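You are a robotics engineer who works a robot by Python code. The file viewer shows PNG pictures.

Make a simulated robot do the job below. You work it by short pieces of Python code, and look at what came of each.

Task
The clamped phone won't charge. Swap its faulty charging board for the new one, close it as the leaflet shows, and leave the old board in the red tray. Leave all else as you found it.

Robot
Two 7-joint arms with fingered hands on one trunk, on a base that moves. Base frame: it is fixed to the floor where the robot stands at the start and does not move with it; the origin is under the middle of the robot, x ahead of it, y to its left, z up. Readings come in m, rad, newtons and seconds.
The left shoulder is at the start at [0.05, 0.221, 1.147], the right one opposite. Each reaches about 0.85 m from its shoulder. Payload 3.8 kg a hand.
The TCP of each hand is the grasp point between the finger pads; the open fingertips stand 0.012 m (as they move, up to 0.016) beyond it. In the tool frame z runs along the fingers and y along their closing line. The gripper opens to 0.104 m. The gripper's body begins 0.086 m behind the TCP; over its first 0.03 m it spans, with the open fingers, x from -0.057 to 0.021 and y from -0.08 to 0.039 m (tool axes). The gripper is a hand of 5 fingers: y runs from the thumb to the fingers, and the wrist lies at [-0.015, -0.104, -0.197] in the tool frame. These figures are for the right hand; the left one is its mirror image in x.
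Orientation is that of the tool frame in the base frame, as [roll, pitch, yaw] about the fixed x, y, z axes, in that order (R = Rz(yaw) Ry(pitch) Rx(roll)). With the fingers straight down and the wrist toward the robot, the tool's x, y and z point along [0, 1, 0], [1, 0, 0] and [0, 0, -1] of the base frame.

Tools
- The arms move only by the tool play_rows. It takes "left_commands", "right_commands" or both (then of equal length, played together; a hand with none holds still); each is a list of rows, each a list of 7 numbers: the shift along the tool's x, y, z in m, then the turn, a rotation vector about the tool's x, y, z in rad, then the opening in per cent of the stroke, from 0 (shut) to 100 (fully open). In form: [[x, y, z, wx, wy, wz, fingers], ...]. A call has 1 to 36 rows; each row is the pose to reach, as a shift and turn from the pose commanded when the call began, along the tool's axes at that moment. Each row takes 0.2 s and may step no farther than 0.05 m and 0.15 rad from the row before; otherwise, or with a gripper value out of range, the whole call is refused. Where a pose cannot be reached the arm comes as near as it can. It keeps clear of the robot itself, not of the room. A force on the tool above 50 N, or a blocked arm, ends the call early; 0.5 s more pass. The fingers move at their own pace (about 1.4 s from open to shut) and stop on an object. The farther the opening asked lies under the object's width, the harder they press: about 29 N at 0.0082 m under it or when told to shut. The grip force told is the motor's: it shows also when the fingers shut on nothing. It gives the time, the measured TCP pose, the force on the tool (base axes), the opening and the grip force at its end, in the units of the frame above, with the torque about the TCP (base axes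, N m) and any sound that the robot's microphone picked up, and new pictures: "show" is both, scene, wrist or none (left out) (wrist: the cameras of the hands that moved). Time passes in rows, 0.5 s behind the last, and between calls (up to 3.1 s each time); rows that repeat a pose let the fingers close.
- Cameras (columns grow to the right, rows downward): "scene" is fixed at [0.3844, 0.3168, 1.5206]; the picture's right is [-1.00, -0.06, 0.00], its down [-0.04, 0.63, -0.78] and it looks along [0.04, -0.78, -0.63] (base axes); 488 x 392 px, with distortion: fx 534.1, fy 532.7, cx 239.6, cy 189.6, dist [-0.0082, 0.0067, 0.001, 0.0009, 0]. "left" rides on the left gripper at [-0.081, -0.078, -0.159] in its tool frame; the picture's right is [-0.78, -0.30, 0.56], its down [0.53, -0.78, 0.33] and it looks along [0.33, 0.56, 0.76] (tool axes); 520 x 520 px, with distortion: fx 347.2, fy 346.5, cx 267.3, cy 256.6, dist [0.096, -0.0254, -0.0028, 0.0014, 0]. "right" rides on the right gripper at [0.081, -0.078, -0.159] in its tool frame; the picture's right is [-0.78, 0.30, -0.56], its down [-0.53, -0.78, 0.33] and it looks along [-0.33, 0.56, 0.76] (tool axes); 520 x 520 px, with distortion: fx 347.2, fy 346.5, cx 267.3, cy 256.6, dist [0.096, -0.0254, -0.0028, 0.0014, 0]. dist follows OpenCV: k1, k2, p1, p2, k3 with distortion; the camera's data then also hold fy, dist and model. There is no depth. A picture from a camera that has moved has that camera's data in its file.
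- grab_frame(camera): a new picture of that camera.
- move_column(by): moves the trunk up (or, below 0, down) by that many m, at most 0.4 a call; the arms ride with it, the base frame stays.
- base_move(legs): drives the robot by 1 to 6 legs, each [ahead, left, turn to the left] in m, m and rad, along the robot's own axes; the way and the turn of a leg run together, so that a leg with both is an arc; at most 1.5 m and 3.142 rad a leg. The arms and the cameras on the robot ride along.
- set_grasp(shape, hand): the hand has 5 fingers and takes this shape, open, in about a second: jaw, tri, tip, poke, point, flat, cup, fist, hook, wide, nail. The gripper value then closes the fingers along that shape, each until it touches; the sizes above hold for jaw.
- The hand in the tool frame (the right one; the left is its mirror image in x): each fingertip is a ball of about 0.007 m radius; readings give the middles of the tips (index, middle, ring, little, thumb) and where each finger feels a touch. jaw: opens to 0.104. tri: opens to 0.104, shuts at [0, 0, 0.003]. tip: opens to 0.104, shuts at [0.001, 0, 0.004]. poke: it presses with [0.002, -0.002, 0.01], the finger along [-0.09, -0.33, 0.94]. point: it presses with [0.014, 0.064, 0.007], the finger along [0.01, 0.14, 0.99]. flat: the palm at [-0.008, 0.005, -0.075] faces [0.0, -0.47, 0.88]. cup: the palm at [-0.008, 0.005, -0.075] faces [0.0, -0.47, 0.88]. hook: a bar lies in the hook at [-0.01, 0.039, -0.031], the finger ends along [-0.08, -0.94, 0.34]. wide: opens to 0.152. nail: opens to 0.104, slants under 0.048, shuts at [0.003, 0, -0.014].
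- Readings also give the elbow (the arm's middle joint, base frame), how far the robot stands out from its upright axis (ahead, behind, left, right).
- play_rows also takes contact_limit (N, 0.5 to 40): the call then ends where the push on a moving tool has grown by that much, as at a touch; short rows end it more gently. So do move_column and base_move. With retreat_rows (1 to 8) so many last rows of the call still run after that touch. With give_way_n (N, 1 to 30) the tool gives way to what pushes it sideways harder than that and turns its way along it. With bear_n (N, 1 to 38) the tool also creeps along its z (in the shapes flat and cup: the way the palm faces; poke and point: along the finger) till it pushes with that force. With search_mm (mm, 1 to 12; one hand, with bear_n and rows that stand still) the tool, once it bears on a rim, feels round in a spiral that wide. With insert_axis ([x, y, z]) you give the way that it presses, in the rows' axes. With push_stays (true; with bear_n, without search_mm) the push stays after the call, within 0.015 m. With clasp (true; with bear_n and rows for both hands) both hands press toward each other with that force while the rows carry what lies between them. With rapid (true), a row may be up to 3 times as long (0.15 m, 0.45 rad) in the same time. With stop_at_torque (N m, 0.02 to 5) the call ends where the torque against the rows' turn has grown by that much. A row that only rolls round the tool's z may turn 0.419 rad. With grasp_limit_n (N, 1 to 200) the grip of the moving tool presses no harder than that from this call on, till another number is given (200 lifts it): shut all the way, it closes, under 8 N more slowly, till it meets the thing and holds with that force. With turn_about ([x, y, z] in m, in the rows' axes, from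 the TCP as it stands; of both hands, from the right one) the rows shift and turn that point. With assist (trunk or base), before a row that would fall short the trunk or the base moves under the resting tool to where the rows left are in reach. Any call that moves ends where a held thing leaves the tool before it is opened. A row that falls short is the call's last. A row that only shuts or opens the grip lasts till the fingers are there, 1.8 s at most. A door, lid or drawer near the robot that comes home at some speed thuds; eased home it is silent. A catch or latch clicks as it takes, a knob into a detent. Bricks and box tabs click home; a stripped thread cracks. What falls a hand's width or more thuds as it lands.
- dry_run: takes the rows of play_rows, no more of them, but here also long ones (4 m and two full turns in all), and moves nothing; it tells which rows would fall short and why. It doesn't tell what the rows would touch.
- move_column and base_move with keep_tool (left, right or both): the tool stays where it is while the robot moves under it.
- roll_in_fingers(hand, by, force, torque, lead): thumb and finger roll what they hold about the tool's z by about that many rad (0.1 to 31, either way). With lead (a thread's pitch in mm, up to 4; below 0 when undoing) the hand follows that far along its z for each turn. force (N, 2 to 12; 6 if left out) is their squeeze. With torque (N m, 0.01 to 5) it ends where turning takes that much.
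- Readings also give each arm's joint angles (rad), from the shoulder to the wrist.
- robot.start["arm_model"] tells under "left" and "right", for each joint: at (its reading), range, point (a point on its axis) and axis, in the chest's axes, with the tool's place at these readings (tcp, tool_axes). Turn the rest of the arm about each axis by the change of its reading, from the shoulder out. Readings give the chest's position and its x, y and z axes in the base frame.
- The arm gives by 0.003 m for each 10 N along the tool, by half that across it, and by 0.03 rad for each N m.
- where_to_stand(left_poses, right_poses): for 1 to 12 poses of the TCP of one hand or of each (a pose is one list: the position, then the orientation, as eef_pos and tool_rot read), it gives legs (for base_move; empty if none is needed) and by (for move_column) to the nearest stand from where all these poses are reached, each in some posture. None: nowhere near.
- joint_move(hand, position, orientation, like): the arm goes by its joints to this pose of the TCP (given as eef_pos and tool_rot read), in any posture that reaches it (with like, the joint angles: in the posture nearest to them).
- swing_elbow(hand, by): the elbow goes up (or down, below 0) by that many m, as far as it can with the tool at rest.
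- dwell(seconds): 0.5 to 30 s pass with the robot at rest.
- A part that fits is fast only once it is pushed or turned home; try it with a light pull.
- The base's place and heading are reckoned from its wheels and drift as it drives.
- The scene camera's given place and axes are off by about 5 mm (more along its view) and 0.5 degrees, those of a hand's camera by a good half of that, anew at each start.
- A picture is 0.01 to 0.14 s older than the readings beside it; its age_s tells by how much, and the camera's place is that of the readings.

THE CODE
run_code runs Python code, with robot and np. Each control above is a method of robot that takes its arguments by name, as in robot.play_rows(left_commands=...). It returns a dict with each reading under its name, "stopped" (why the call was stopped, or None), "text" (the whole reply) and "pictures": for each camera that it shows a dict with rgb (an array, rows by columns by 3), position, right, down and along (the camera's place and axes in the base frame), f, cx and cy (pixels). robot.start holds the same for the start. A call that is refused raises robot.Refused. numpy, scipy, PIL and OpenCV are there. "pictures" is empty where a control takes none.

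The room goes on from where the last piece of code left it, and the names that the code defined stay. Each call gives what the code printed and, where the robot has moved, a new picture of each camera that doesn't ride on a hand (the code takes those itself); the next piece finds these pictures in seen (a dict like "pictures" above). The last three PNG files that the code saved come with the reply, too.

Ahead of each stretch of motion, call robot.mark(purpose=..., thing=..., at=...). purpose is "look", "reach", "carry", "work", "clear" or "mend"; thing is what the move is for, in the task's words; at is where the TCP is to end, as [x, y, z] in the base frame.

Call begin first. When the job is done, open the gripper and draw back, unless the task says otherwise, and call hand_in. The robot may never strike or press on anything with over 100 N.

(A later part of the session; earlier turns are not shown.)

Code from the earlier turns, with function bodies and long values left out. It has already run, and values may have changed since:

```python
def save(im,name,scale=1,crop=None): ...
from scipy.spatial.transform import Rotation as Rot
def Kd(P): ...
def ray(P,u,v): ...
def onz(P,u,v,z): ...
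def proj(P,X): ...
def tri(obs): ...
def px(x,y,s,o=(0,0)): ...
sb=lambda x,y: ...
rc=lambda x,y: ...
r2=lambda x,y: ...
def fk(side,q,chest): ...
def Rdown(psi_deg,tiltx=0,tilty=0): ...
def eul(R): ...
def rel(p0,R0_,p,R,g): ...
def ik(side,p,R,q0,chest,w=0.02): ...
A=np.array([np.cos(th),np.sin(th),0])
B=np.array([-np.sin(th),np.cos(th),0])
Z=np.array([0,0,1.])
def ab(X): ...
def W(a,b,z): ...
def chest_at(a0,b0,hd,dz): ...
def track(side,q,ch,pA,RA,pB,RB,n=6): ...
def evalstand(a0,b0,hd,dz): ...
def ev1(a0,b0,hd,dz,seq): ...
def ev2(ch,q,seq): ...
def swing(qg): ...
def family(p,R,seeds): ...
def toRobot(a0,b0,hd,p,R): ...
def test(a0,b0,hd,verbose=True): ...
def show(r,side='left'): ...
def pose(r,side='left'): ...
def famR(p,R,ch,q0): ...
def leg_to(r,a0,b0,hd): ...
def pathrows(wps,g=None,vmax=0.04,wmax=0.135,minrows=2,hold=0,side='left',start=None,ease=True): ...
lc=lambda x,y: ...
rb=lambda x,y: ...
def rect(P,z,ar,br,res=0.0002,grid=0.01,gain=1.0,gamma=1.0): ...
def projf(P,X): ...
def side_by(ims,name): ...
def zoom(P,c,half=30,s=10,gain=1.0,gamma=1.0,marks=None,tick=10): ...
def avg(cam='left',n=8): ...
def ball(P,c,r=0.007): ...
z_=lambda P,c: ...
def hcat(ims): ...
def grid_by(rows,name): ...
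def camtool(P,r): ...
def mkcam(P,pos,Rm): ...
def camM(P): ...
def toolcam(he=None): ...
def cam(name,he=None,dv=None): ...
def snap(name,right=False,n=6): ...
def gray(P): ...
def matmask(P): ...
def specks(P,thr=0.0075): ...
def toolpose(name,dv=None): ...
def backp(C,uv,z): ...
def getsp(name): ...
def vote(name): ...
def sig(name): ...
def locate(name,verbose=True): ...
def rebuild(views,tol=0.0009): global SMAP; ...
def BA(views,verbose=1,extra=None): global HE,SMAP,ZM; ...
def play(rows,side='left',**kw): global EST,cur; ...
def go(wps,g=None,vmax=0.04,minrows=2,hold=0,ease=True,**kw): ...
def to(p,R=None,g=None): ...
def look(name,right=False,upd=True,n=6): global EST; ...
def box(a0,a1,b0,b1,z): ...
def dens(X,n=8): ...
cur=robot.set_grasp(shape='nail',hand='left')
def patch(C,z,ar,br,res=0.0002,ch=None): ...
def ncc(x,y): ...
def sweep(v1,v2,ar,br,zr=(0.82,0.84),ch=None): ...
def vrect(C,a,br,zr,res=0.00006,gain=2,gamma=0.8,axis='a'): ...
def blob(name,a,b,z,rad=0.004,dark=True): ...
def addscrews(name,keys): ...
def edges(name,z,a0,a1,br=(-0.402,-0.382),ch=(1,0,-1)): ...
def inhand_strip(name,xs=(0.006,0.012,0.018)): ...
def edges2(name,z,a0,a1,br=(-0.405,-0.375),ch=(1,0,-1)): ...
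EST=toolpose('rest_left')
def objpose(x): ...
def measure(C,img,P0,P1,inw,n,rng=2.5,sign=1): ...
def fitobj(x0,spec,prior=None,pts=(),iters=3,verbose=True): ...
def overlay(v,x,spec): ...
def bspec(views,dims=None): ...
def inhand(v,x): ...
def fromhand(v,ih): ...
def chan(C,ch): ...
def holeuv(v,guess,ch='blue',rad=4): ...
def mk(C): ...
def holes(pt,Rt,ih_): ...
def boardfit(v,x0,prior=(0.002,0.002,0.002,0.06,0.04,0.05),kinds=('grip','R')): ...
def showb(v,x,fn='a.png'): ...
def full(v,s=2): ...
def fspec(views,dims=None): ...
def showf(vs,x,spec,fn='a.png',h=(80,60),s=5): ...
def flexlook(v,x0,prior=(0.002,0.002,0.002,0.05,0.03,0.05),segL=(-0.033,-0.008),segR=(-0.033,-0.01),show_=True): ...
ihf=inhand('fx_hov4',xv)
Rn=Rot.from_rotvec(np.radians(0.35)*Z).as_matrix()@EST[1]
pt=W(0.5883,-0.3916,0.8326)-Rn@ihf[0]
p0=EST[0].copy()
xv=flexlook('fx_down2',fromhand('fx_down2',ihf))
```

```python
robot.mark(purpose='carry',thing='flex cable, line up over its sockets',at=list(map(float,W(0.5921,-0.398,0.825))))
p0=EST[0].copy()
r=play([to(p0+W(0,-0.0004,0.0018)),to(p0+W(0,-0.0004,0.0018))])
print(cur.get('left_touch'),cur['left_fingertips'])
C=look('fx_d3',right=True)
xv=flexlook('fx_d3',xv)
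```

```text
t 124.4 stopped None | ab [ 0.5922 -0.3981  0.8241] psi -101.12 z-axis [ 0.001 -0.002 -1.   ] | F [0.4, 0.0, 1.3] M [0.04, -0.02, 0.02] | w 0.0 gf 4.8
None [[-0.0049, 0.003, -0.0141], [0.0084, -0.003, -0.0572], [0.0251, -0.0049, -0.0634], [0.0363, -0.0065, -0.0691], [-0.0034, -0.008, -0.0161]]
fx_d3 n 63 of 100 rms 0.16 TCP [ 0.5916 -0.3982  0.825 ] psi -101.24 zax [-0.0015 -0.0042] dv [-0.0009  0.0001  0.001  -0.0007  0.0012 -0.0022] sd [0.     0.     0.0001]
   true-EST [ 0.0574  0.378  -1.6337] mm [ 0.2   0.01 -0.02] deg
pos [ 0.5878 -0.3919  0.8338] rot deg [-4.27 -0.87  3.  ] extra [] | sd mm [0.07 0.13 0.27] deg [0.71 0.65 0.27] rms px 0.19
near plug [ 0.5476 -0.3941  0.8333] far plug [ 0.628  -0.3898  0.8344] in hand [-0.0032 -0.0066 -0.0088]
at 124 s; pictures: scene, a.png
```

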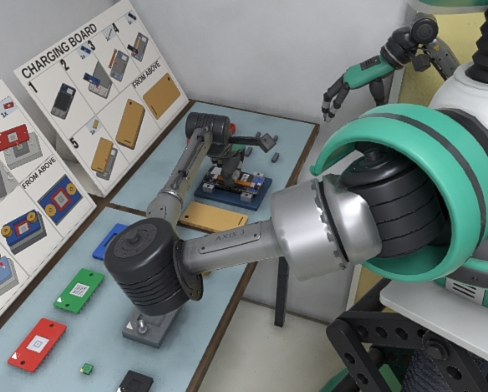

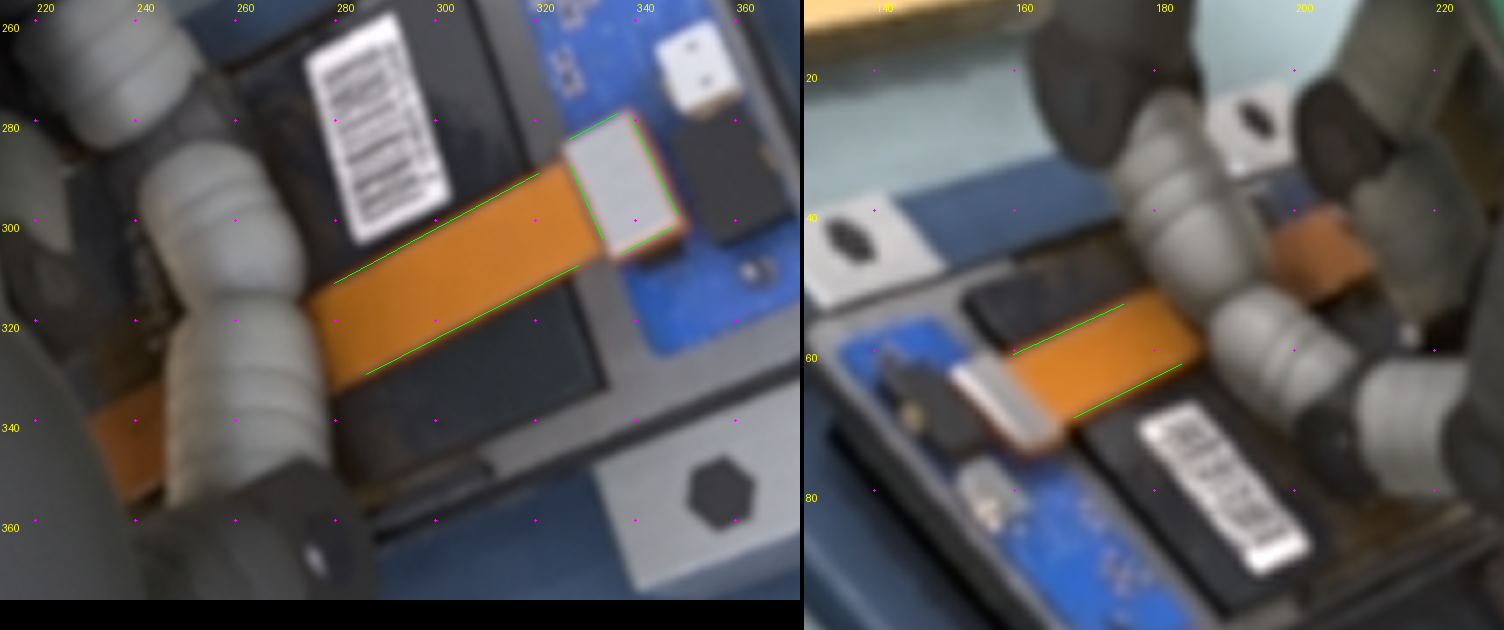

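```python
ihf=inhand('fx_d3',xv)
Rn=Rot.from_rotvec(np.radians(-2.8)*Z).as_matrix()@EST[1]
pt=W(0.5882,-0.3917,0.8343)-Rn@ihf[0]; print(ab(pt))
r=go([(pt,Rn)],vmax=0.003,minrows=3)
print(cur.get('left_touch'),cur['left_fingertips'])
C=look('fx_d4',right=True)
xv=flexlook('fx_d4',fromhand('fx_d4',ihf))
```

```text
[ 0.5917 -0.3981  0.8255]
t 125.4 stopped None | ab [ 0.5923 -0.3978  0.8243] psi -104.21 z-axis [-0.003 -0.005 -1.   ] | F [-0.9, -0.1, 1.3] M [0.02, 0.03, -0.01] | w 0.0 gf 4.6
None [[-0.0049, 0.003, -0.0141], [0.0084, -0.003, -0.0572], [0.0251, -0.0049, -0.0634], [0.0363, -0.0065, -0.0691], [-0.0034, -0.008, -0.0161]]
fx_d4 n 70 of 113 rms 0.18 TCP [ 0.5924 -0.3976  0.8247] psi -104.29 zax [-0.0022 -0.0043] dv [-0.0002 -0.0008  0.0003 -0.0001 -0.0006 -0.0011] sd [0.     0.     0.0001]
   true-EST [ 0.6918  0.5512 -0.7703] mm [-0.    0.03 -0.26] deg
pos [ 0.5887 -0.3911  0.8337] rot deg [-3.07 -1.2  -3.1 ] extra [] | sd mm [0.07 0.11 0.24] deg [0.68 0.57 0.24] rms px 0.19
near plug [ 0.5485 -0.389   0.8328] far plug [ 0.6289 -0.3933  0.8346] in hand [-0.0034 -0.0066 -0.009 ]
at 125 s; pictures: scene, a.png
```

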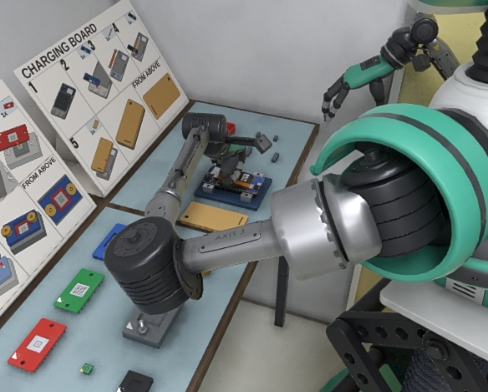

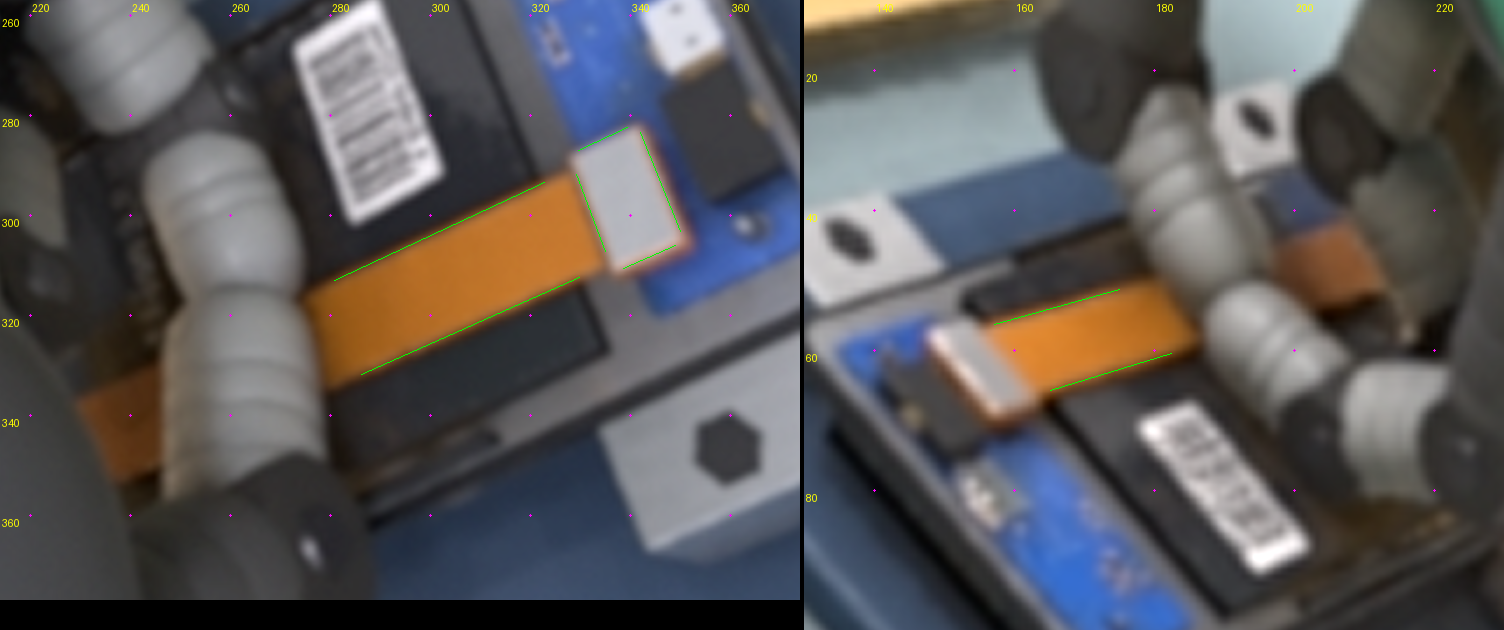

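```python
ihf=inhand('fx_d4',xv)
Rn=Rot.from_rotvec(np.radians(2.8)*Z).as_matrix()@EST[1]
pt=W(0.5883,-0.3916,0.8345)-Rn@ihf[0]; print(ab(pt))
r=go([(pt,Rn)],vmax=0.003,minrows=3)
print(cur.get('left_touch'),cur['left_fingertips'])
C=look('fx_d5',right=True)
xv=flexlook('fx_d5',fromhand('fx_d5',ihf))
```

```text
[ 0.5923 -0.3979  0.8255]
t 126.4 stopped None | ab [ 0.5925 -0.398   0.8244] psi -101.46 z-axis [-0.003 -0.003 -1.   ] | F [0.2, -0.5, 0.6] M [-0.01, 0.01, 0.01] | w 0.0 gf 5.1
None [[-0.0049, 0.003, -0.0141], [0.0084, -0.003, -0.0572], [0.0251, -0.0049, -0.0634], [0.0363, -0.0065, -0.0691], [-0.0034, -0.008, -0.0161]]
fx_d5 n 61 of 109 rms 0.14 TCP [ 0.5926 -0.3978  0.8248] psi -101.33 zax [-0.0039 -0.0039] dv [0.0006 0.0001 0.0006 0.0002 0.0005 0.001 ] sd [0.     0.     0.0001]
   true-EST [ 0.2842  0.0519 -0.7612] mm [0.06 0.1  0.16] deg
pos [ 0.5886 -0.3915  0.8338] rot deg [-3.36 -0.74 -0.4 ] extra [] | sd mm [0.07 0.11 0.25] deg [0.69 0.6  0.25] rms px 0.20
near plug [ 0.5484 -0.3913  0.8333] far plug [ 0.6289 -0.3918  0.8343] in hand [-0.0034 -0.0066 -0.009 ]
at 126 s; pictures: scene, a.png
```

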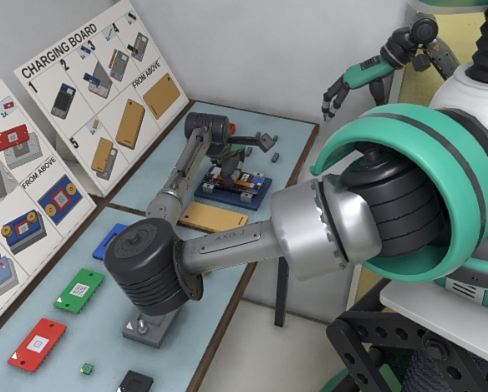

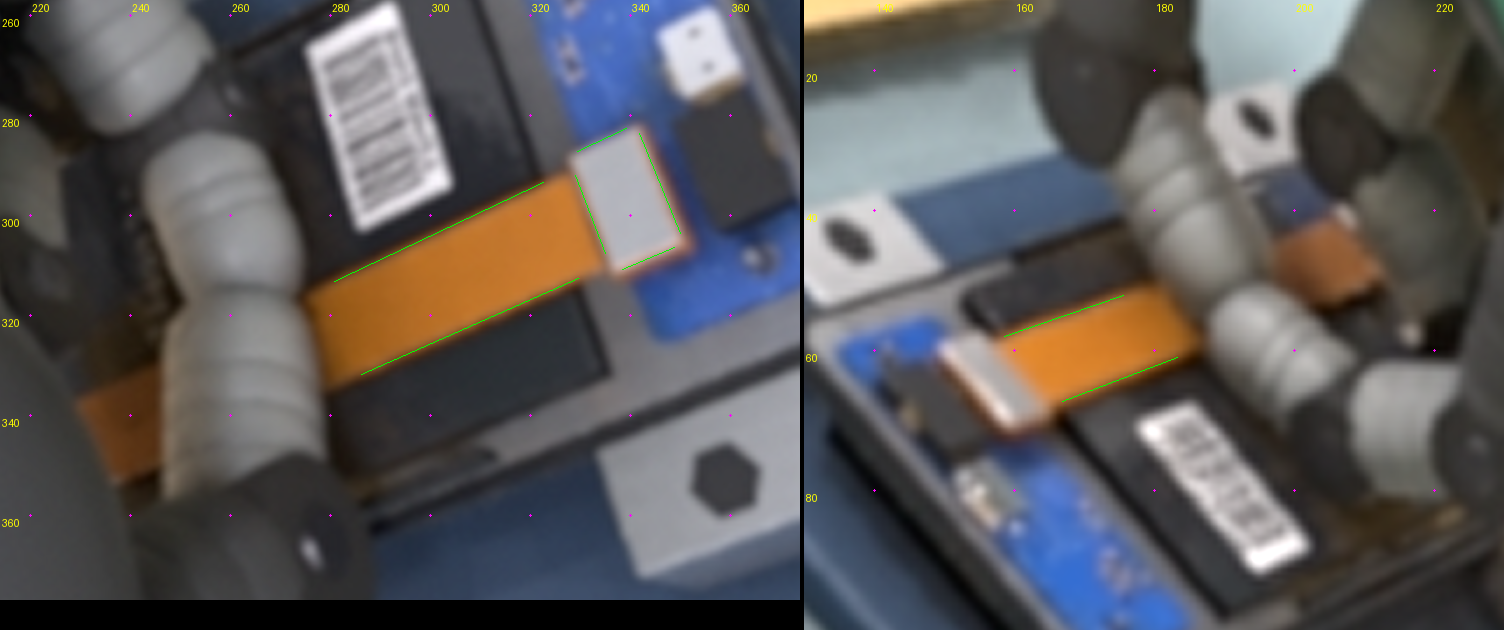

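```python
p0=EST[0].copy()
r=play([to(p0+0.0003*Z,g=3.3),to(p0+0.0003*Z,g=3.3)])
print(cur.get('left_touch'),cur['left_fingertips'])
C=look('fx_o1',right=True)
hcat([zoom(cam('fx_d5'),(295,310),(80,60),5,1.4,0.9,tick=20),zoom(C,(295,310),(80,60),5,1.4,0.9,tick=20)]).save('b.png')
xv=flexlook('fx_o1',xv,prior=(0.002,0.004,0.002,0.05,0.03,0.08))
```

```text
t 127.5 stopped None | ab [ 0.5925 -0.3982  0.8247] psi -101.46 z-axis [-0.003 -0.003 -1.   ] | F [-0.1, -0.6, 0.6] M [0.01, -0.01, 0.02] | w 0.0048 gf 0.1
[[-0.0059, 0.0148, -0.007], None, None, None, [-0.003, -0.009, -0.0086]] [[-0.0034, 0.0098, -0.0142], [0.009, -0.0041, -0.0468], [0.0249, -0.0075, -0.0549], [0.0359, -0.0084, -0.0622], [-0.0039, -0.0093, -0.0146]]
fx_o1 n 63 of 117 rms 0.17 TCP [ 0.5924 -0.3979  0.8251] psi -101.34 zax [-0.0036 -0.004 ] dv [0.0006 0.0002 0.0007 0.0001 0.0003 0.0011] sd [0.     0.     0.0001]
   true-EST [-0.1632 -0.0662  0.0682] mm [-0.01 -0.02 -0.  ] deg
pos [ 0.5883 -0.3908  0.8334] rot deg [-0.84  0.79  0.81] extra [] | sd mm [0.08 0.11 0.24] deg [0.62 0.62 0.27] rms px 0.19
near plug [ 0.5481 -0.3913  0.834 ] far plug [ 0.6286 -0.3902  0.8329] in hand [-0.0034 -0.0074 -0.0083]
at 127 s; pictures: scene, b.png, a.png
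```

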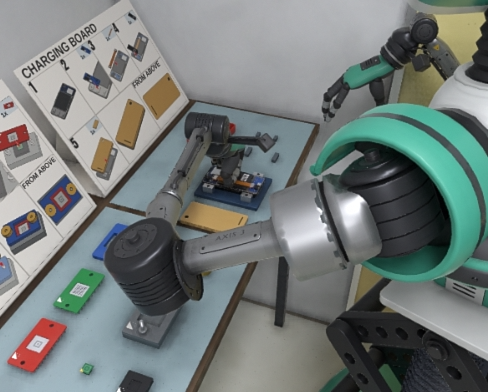

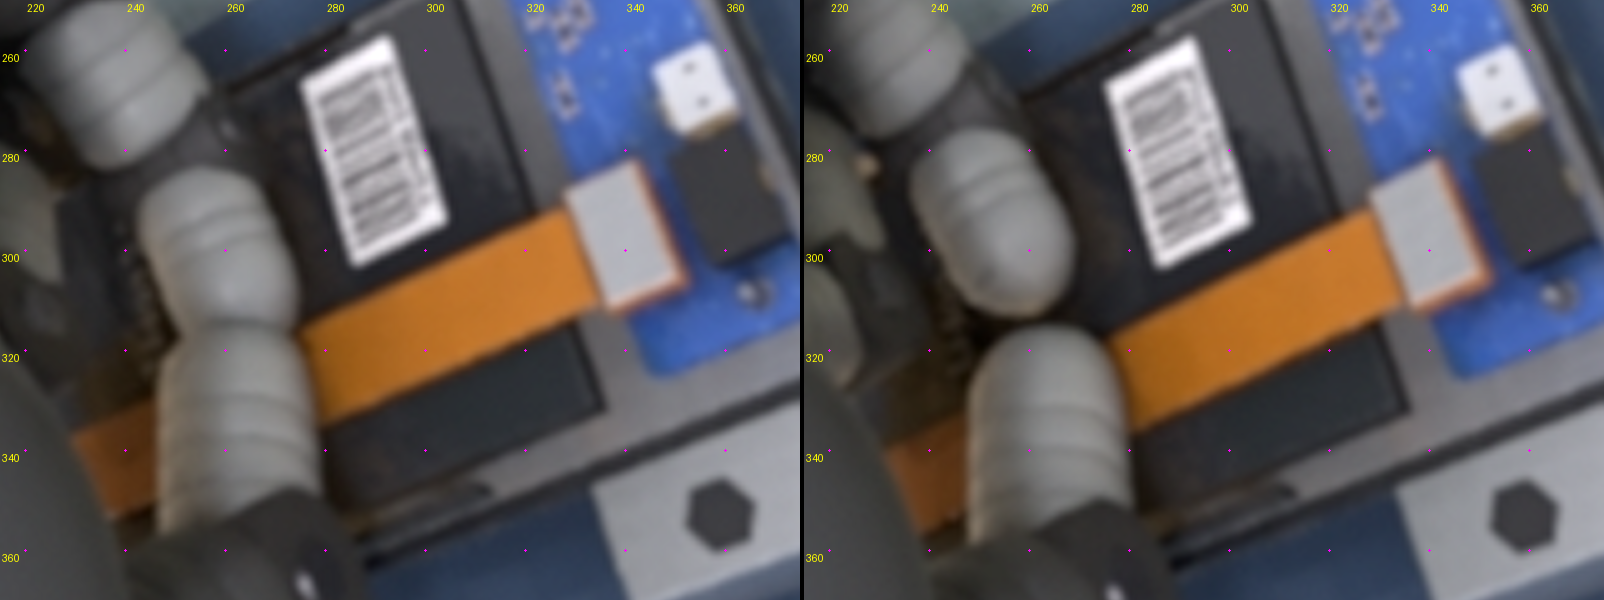

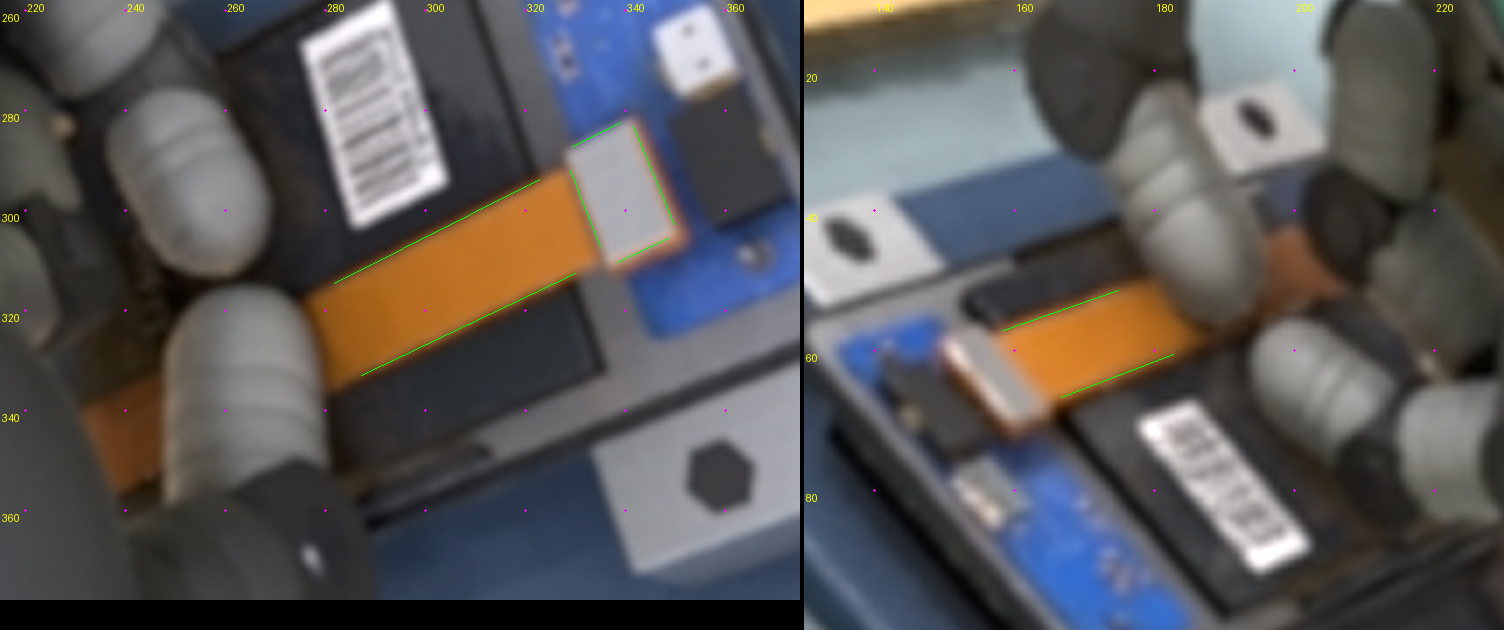

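```python
ihf=inhand('fx_o1',xv)
Rn=Rot.from_rotvec(np.radians(-0.6)*Z).as_matrix()@Rot.from_rotvec(np.radians(-3)*A).as_matrix()@EST[1]
pt=W(0.5883,-0.3916,xv[2])-Rn@ihf[0]; print(ab(pt))
r=go([(pt,Rn)],vmax=0.003,minrows=3)
print(cur.get('left_touch'),cur['left_fingertips'])
C=look('fx_o2',right=True)
xv=flexlook('fx_o2',xv,prior=(0.002,0.004,0.002,0.05,0.03,0.08))
```

```text
[ 0.5923 -0.3992  0.8255]
t 128.5 stopped None | ab [ 0.5922 -0.3995  0.8246] psi -101.67 z-axis [-0.001 -0.05  -0.999] | F [-0.9, -1.2, -1.3] M [0.02, -0.03, 0.02] | w 0.0047 gf 0.1
    ['heard: snap']
[None, None, None, None, [-0.0012, -0.006, -0.0061]] [[-0.0034, 0.0098, -0.0142], [0.009, -0.0032, -0.0468], [0.0249, -0.0075, -0.0549], [0.0359, -0.0084, -0.0622], [-0.0034, -0.0109, -0.0157]]
fx_o2 n 63 of 111 rms 0.19 TCP [ 0.5924 -0.3996  0.825 ] psi -101.72 zax [-0.002  -0.0506] dv [ 0.0002  0.0004  0.0007  0.0008  0.0013 -0.0006] sd [0.     0.     0.0001]
   true-EST [ 0.0721 -0.3734 -0.4959] mm [ 0.28 -0.2   0.22] deg
pos [ 0.5883 -0.3916  0.8323] rot deg [-1.62  0.78  0.97] extra [] | sd mm [0.07 0.11 0.21] deg [0.57 0.52 0.25] rms px 0.16
near plug [ 0.548  -0.3923  0.8329] far plug [ 0.6285 -0.3909  0.8318] in hand [-0.0035 -0.0079 -0.0077]
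at 128 s; pictures: scene, a.png
```

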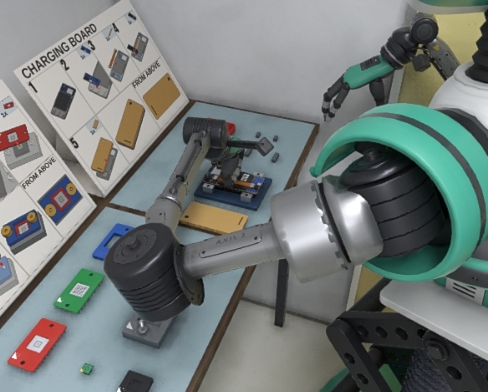

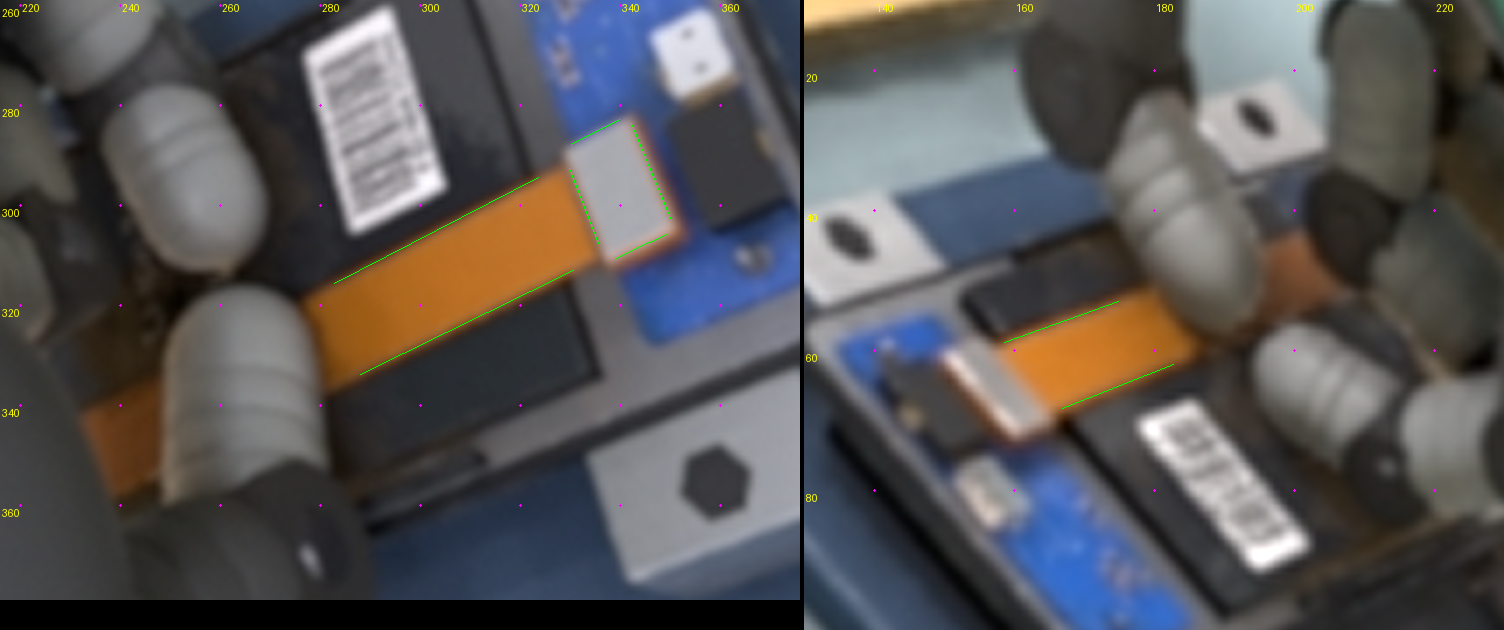

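```python
robot.mark(purpose='clear',thing='flex cable',at=list(map(float,W(0.5924,-0.396,0.8255))))
p0=EST[0].copy()
r=play([to(p0+W(0,0.0007*k,0.0001*k),g=g) for k,g in zip(range(1,6),[7,11,15,19,19])],contact_limit=5)
print(cur.get('left_touch'),cur['left_fingertips'])
C=look('fx_o3',right=True)
xv=flexlook('fx_o3',xv,prior=(0.002,0.004,0.002,0.05,0.03,0.08))
```

```text
t 130.2 stopped None | ab [ 0.5921 -0.3965  0.8263] psi -101.73 z-axis [-0.    -0.052 -0.999] | F [-0.3, 0.1, -0.7] M [-0.01, -0.01, -0.02] | w 0.0222 gf 0.1
    ['heard: pop']
[None, None, None, None, [-0.0034, -0.0181, -0.0086]] [[-0.0026, 0.0172, -0.0132], [0.009, -0.0032, -0.0468], [0.0249, -0.0075, -0.0549], [0.0359, -0.0084, -0.0622], [-0.0025, -0.019, -0.016]]
fx_o3 n 58 of 114 rms 0.14 TCP [ 0.5919 -0.396   0.8261] psi -101.72 zax [-0.0012 -0.0511] dv [ 0.0002  0.0001 -0.      0.0007  0.001  -0.0001] sd [0.     0.     0.0001]
   true-EST [-0.4532  0.0585  0.5686] mm [-0.04 -0.03 -0.  ] deg
pos [ 0.5856 -0.39    0.8298] rot deg [ 4.37 12.17  0.17] extra [] | sd mm [0.28 0.23 0.35] deg [1.   0.8  0.57] rms px 0.91
near plug [ 0.5462 -0.3905  0.8383] far plug [ 0.6249 -0.3896  0.8213] in hand [-0.0059 -0.0063 -0.004 ]
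at 130 s; pictures: scene, a.png
```

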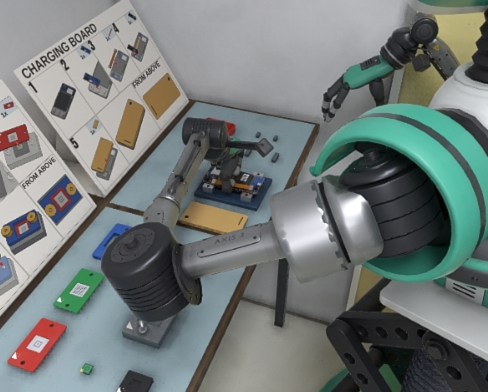

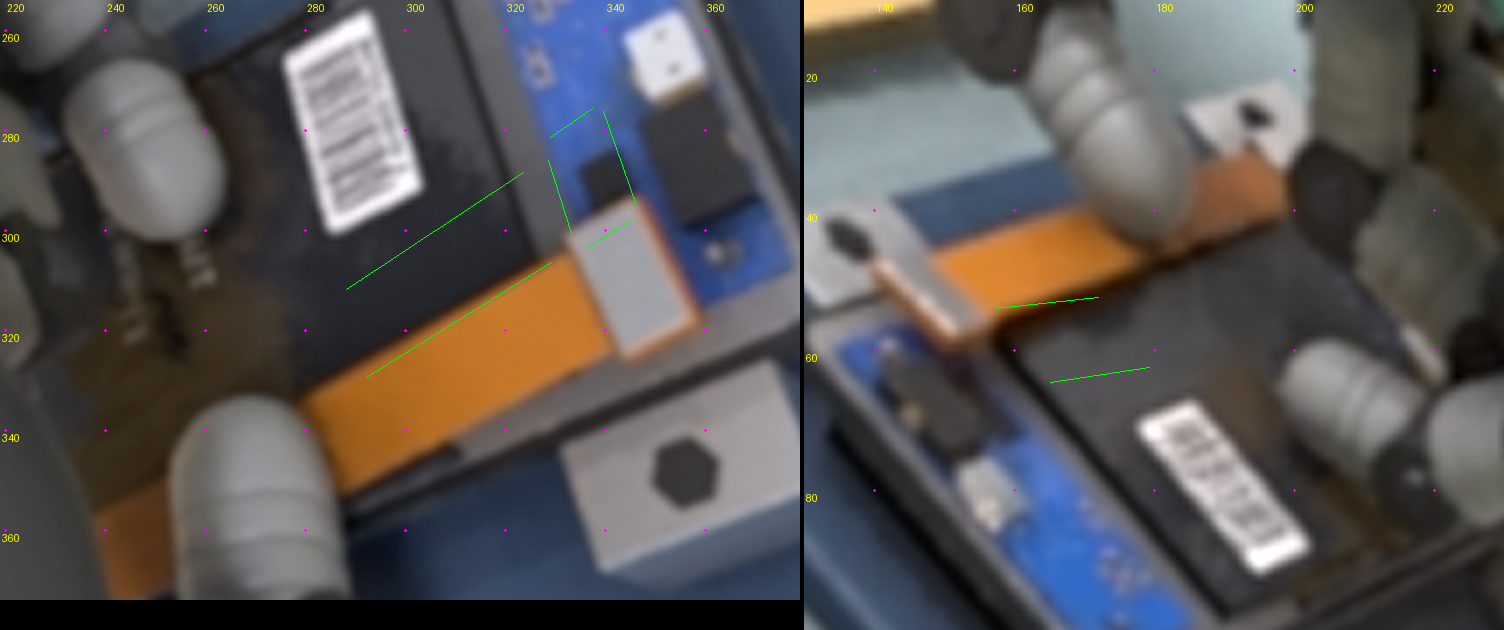

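```python
x0=np.array([0.5883,-0.380,0.835,0,0,0.0])
xv=flexlook('fx_o3',x0,prior=(0.002,0.004,0.003,0.08,0.05,0.08))
xv=flexlook('fx_o3',xv,prior=(0.002,0.004,0.003,0.08,0.05,0.08))
print(cur['left_fingertips'])
ims=[]
for v in ['fx_o3','ob_hover','ob_pre','ob_touch','ob_rel']:
    ims.append(rect(cam(v),0.8298,(0.533,0.560),(-0.403,-0.380),res=0.00007,grid=0.005,gain=2.0,gamma=0.7))
hcat(ims).save('b.png')
ims=[]
for v in ['nb_left','nb_hov2','port_hover','nb_hover','nb_pre']:
    ims.append(rect(cam(v),0.8298,(0.615,0.650),(-0.403,-0.378),res=0.00008,grid=0.005,gain=2.0,gamma=0.7))
hcat(ims).save('c.png')
```

```text
pos [ 0.5868 -0.3789  0.8343] rot deg [-7.61  2.82  2.96] extra [] | sd mm [0.08 0.1  0.2 ] deg [0.67 0.53 0.22] rms px 0.19
near plug [ 0.5467 -0.3809  0.8364] far plug [ 0.6269 -0.377   0.8322] in hand [-0.0037 -0.017  -0.0091]
pos [ 0.5868 -0.3789  0.8343] rot deg [-7.71  2.89  2.95] extra [] | sd mm [0.08 0.1  0.2 ] deg [0.67 0.53 0.22] rms px 0.18
near plug [ 0.5466 -0.3809  0.8365] far plug [ 0.6269 -0.377   0.8321] in hand [-0.0037 -0.017  -0.0091]
[[-0.0026, 0.0172, -0.0132], [0.009, -0.0032, -0.0468], [0.0249, -0.0075, -0.0549], [0.0359, -0.0084, -0.0622], [-0.0025, -0.019, -0.016]]
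at 130 s; pictures: a.png, b.png, c.png
```

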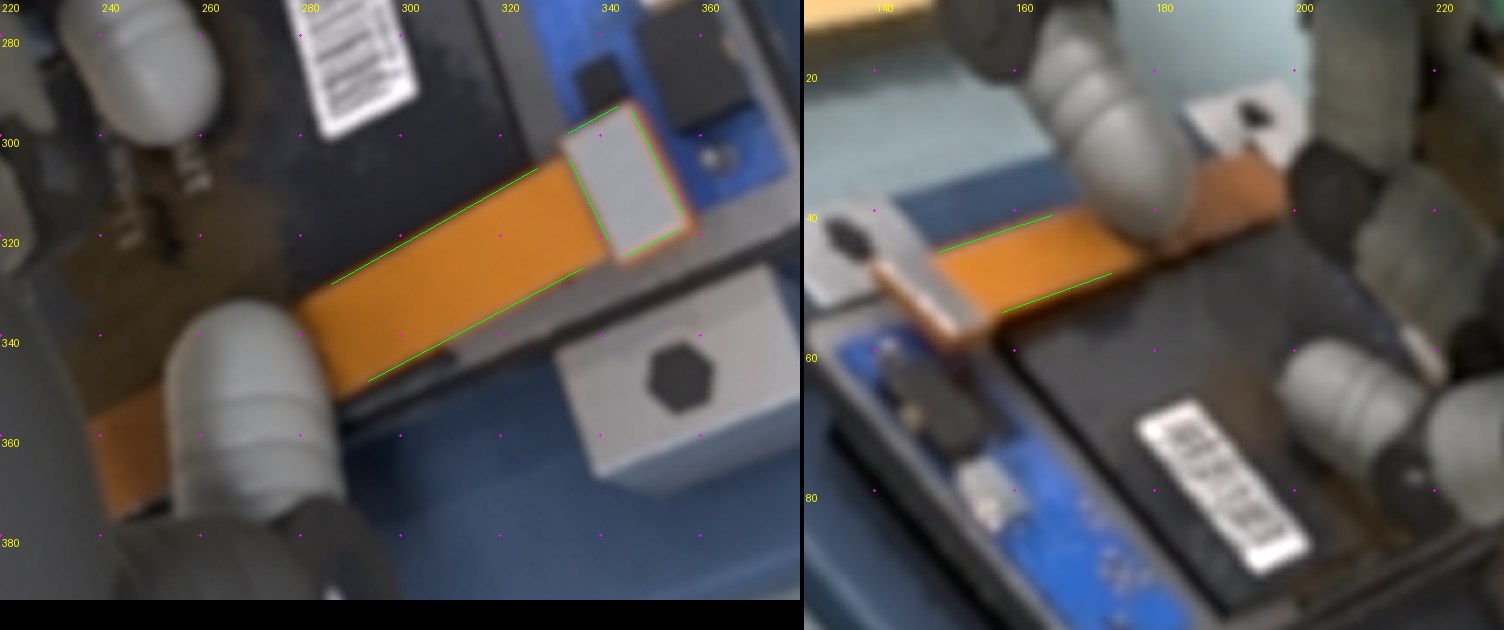

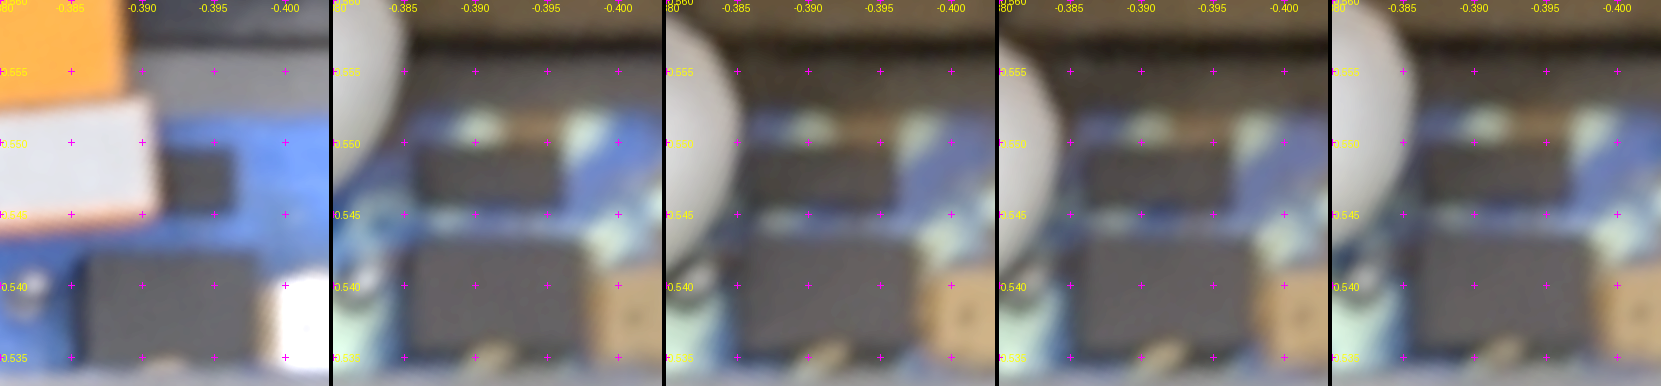

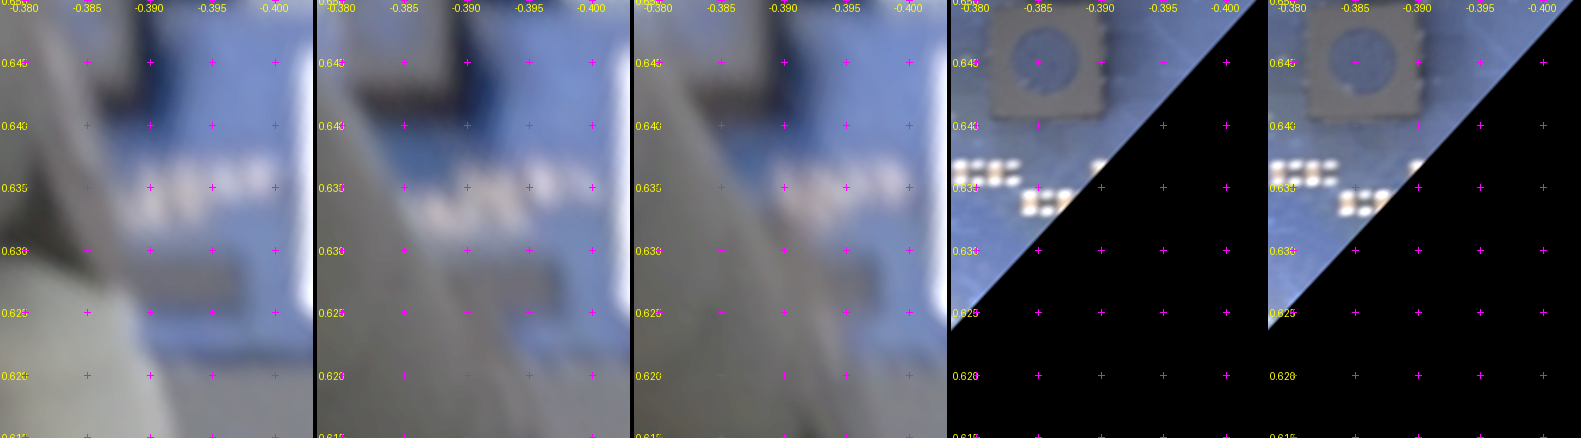

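```python
robot.mark(purpose='mend',thing='flex cable, caught on the thumb nail: back onto its sockets',at=list(map(float,W(0.593,-0.408,0.8255))))
ihf=inhand('fx_o3',xv)
Rn=Rot.from_rotvec(np.radians(-2.8)*Z).as_matrix()@Rot.from_rotvec(np.radians(-2.0)*B).as_matrix()@EST[1]
pt=W(0.5881,-0.3916,0.8375)-Rn@ihf[0]; print(ab(pt))
r=go([(EST[0]+0.0035*Z+W(0,-0.001,0),EST[1]),(pt,Rn)],vmax=0.004,minrows=3)
print(cur.get('left_touch'),cur['left_fingertips'])
C=look('fx_m1',right=True)
xv=flexlook('fx_m1',fromhand('fx_m1',ihf),prior=(0.002,0.004,0.002,0.08,0.05,0.08))
```

```text
[ 0.5927 -0.4089  0.8295]
t 131.8 stopped None | ab [ 0.5942 -0.408   0.8294] psi -104.81 z-axis [ 0.029 -0.053 -0.998] | F [-0.2, 1.4, -0.6] M [0.01, -0.05, 0.03] | w 0.0196 gf 0.0
[None, None, None, None, [-0.004, -0.0177, -0.0079]] [[-0.0026, 0.0172, -0.0132], [0.009, -0.0032, -0.0468], [0.0249, -0.0075, -0.0549], [0.0359, -0.0084, -0.0622], [-0.0029, -0.0178, -0.0148]]
fx_m1 n 61 of 104 rms 0.16 TCP [ 0.594  -0.408   0.8288] psi -104.77 zax [ 0.0261 -0.0553] dv [-0.0001 -0.0004 -0.0001 -0.0012  0.0014  0.    ] sd [0.     0.     0.0001]
   true-EST [ 1.281   0.8693 -0.6449] mm [-0.06  0.31 -0.16] deg
pos [ 0.5892 -0.3921  0.8361] rot deg [-5.28  0.73 -0.78] extra [] | sd mm [0.07 0.1  0.2 ] deg [0.62 0.49 0.21] rms px 0.18
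near plug [ 0.5489 -0.3915  0.8366] far plug [ 0.6294 -0.3926  0.8356] in hand [-0.004  -0.0157 -0.0083]
at 132 s; pictures: scene, a.png
```

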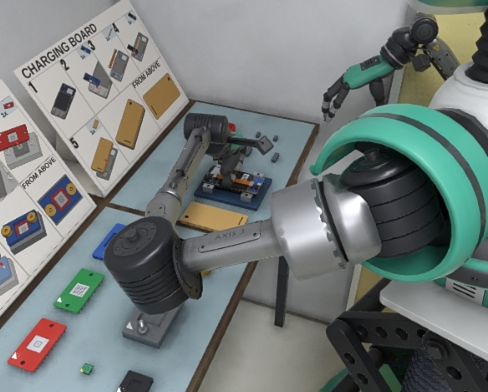

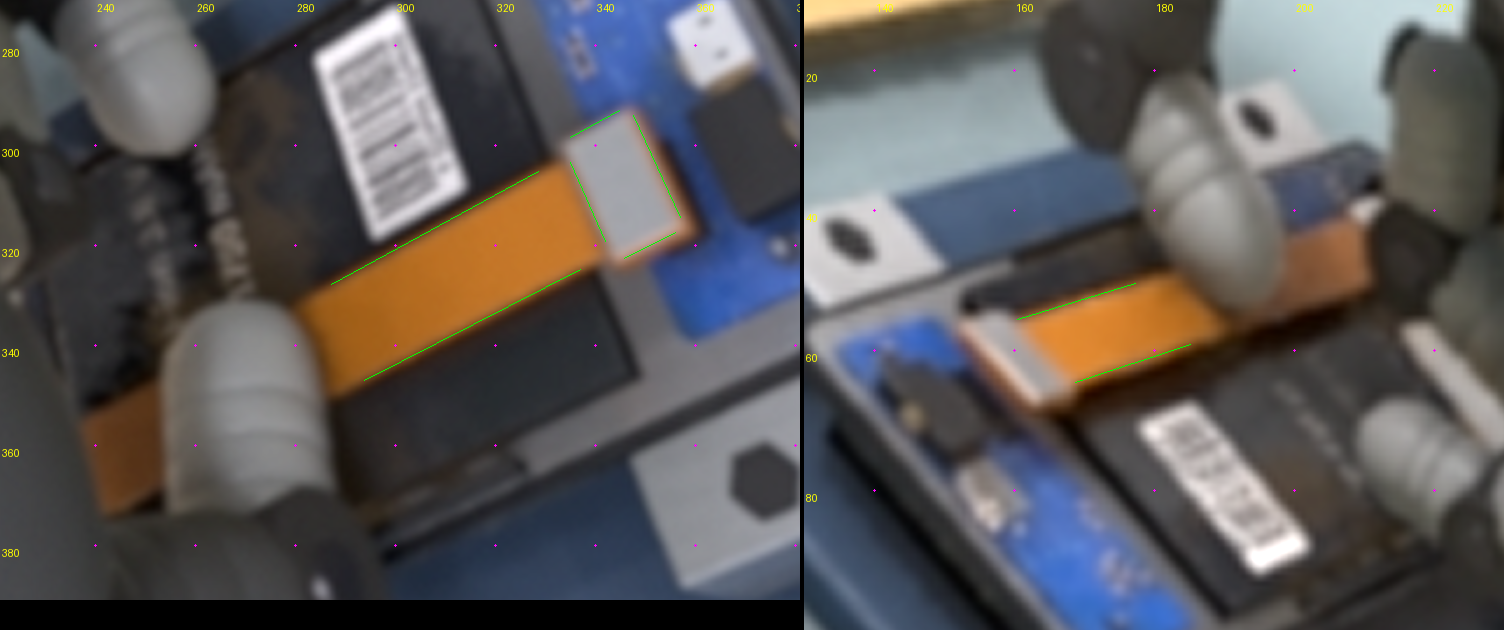

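```python
ihf=inhand('fx_m1',xv)
Rn=Rot.from_rotvec(np.radians(1.0)*Z).as_matrix()@EST[1]
pt=W(0.5882,-0.3917,0.8325)-Rn@ihf[0]; print(ab(pt))
r=play([to(pt+0.0025*Z,Rn),to(pt+0.0012*Z,Rn),to(pt,Rn),to(pt,Rn)],contact_limit=5)
print(cur.get('left_touch'),cur['left_fingertips'])
C=look('fx_m2',right=True)
xv=flexlook('fx_m2',fromhand('fx_m2',ihf),prior=(0.002,0.004,0.002,0.08,0.05,0.08))
```

```text
[ 0.5933 -0.4076  0.8252]
t 132.9 stopped None | ab [ 0.5924 -0.4084  0.8249] psi -103.95 z-axis [ 0.029 -0.054 -0.998] | F [-0.4, -0.1, 0.7] M [0.0, -0.01, -0.02] | w 0.0201 gf 0.0
[None, None, None, None, [-0.0036, -0.0168, -0.0085]] [[-0.0026, 0.0172, -0.0132], [0.009, -0.0032, -0.0468], [0.0249, -0.0075, -0.0549], [0.0359, -0.0084, -0.0622], [-0.0019, -0.0179, -0.0144]]
fx_m2 n 53 of 103 rms 0.18 TCP [ 0.5923 -0.4078  0.826 ] psi -103.96 zax [ 0.027  -0.0553] dv [-0.0006  0.0003  0.0005 -0.0007  0.0007 -0.0005] sd [0.     0.     0.0001]
   true-EST [-0.9608 -0.2645  0.767 ] mm [-0.02 -0.   -0.19] deg
pos [ 0.5881 -0.3923  0.8335] rot deg [-6.15  2.03 -0.12] extra [] | sd mm [0.11 0.13 0.28] deg [0.71 0.71 0.3 ] rms px 0.23
near plug [ 0.5479 -0.3922  0.8349] far plug [ 0.6283 -0.3925  0.8321] in hand [-0.0032 -0.0153 -0.0085]
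at 133 s; pictures: scene, a.png
```

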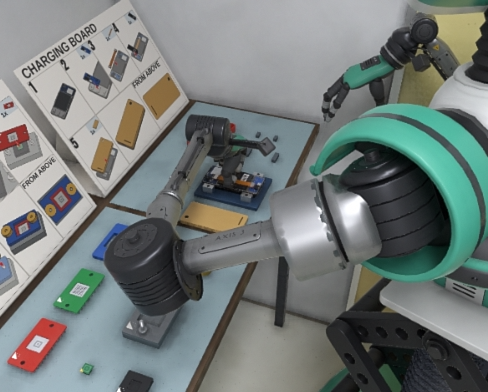

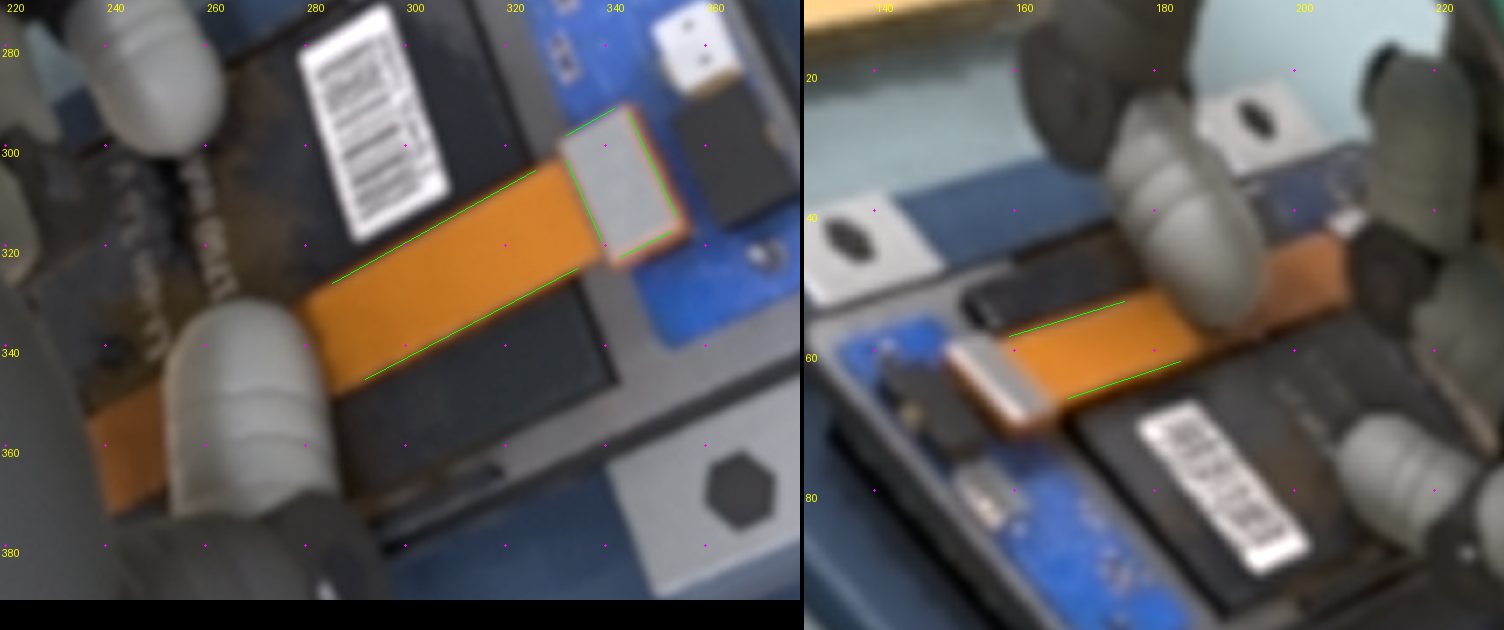

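```python
ihf=inhand('fx_m2',xv)
Rn=Rot.from_rotvec(np.radians(0.2)*Z).as_matrix()@Rot.from_rotvec(np.radians(-1.0)*B).as_matrix()@EST[1]
pt=W(0.5882,-0.3917,0.8313)-Rn@ihf[0]; print(ab(pt))
r=play([to(pt+0.0018*Z,Rn),to(pt+0.0009*Z,Rn),to(pt,Rn),to(pt,Rn),to(pt,Rn)],contact_limit=6)
print(cur.get('left_touch'),cur['left_fingertips'],cur.get('left_mean force'))
C=look('fx_m3',right=True)
xv=flexlook('fx_m3',np.r_[0.5882,-0.3917,0.833,0,0,0],prior=(0.002,0.004,0.002,0.08,0.05,0.08))
```

```text
[ 0.5926 -0.4072  0.8239]
t 134.1 stopped None | ab [ 0.5934 -0.4074  0.8248] psi -103.96 z-axis [ 0.049 -0.056 -0.997] | F [-0.3, 0.4, 3.9] M [0.07, 0.04, -0.04] | w 0.02 gf 0.2
[None, None, None, None, [-0.0008, -0.0193, -0.0078]] [[-0.0035, 0.0173, -0.0137], [0.009, -0.0032, -0.0468], [0.0249, -0.0075, -0.0549], [0.0359, -0.0084, -0.0622], [-0.0019, -0.0179, -0.0144]] [1.03, 0.78, 2.86]
fx_m3 n 54 of 106 rms 0.19 TCP [ 0.5921 -0.4075  0.8251] psi -104.04 zax [ 0.0468 -0.0573] dv [-0.0005  0.0002  0.0008  0.0002  0.0019 -0.0007] sd [0.     0.     0.0001]
   true-EST [-0.4958 -0.2954  1.2589] mm [-0.15 -0.1  -0.22] deg
pos [ 0.5876 -0.3923  0.8329] rot deg [-6.28  0.53  0.76] extra [] | sd mm [0.08 0.11 0.23] deg [0.64 0.59 0.25] rms px 0.17
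near plug [ 0.5473 -0.3928  0.8333] far plug [ 0.6278 -0.3917  0.8325] in hand [-0.0034 -0.015  -0.0088]
at 134 s; pictures: scene, a.png
```

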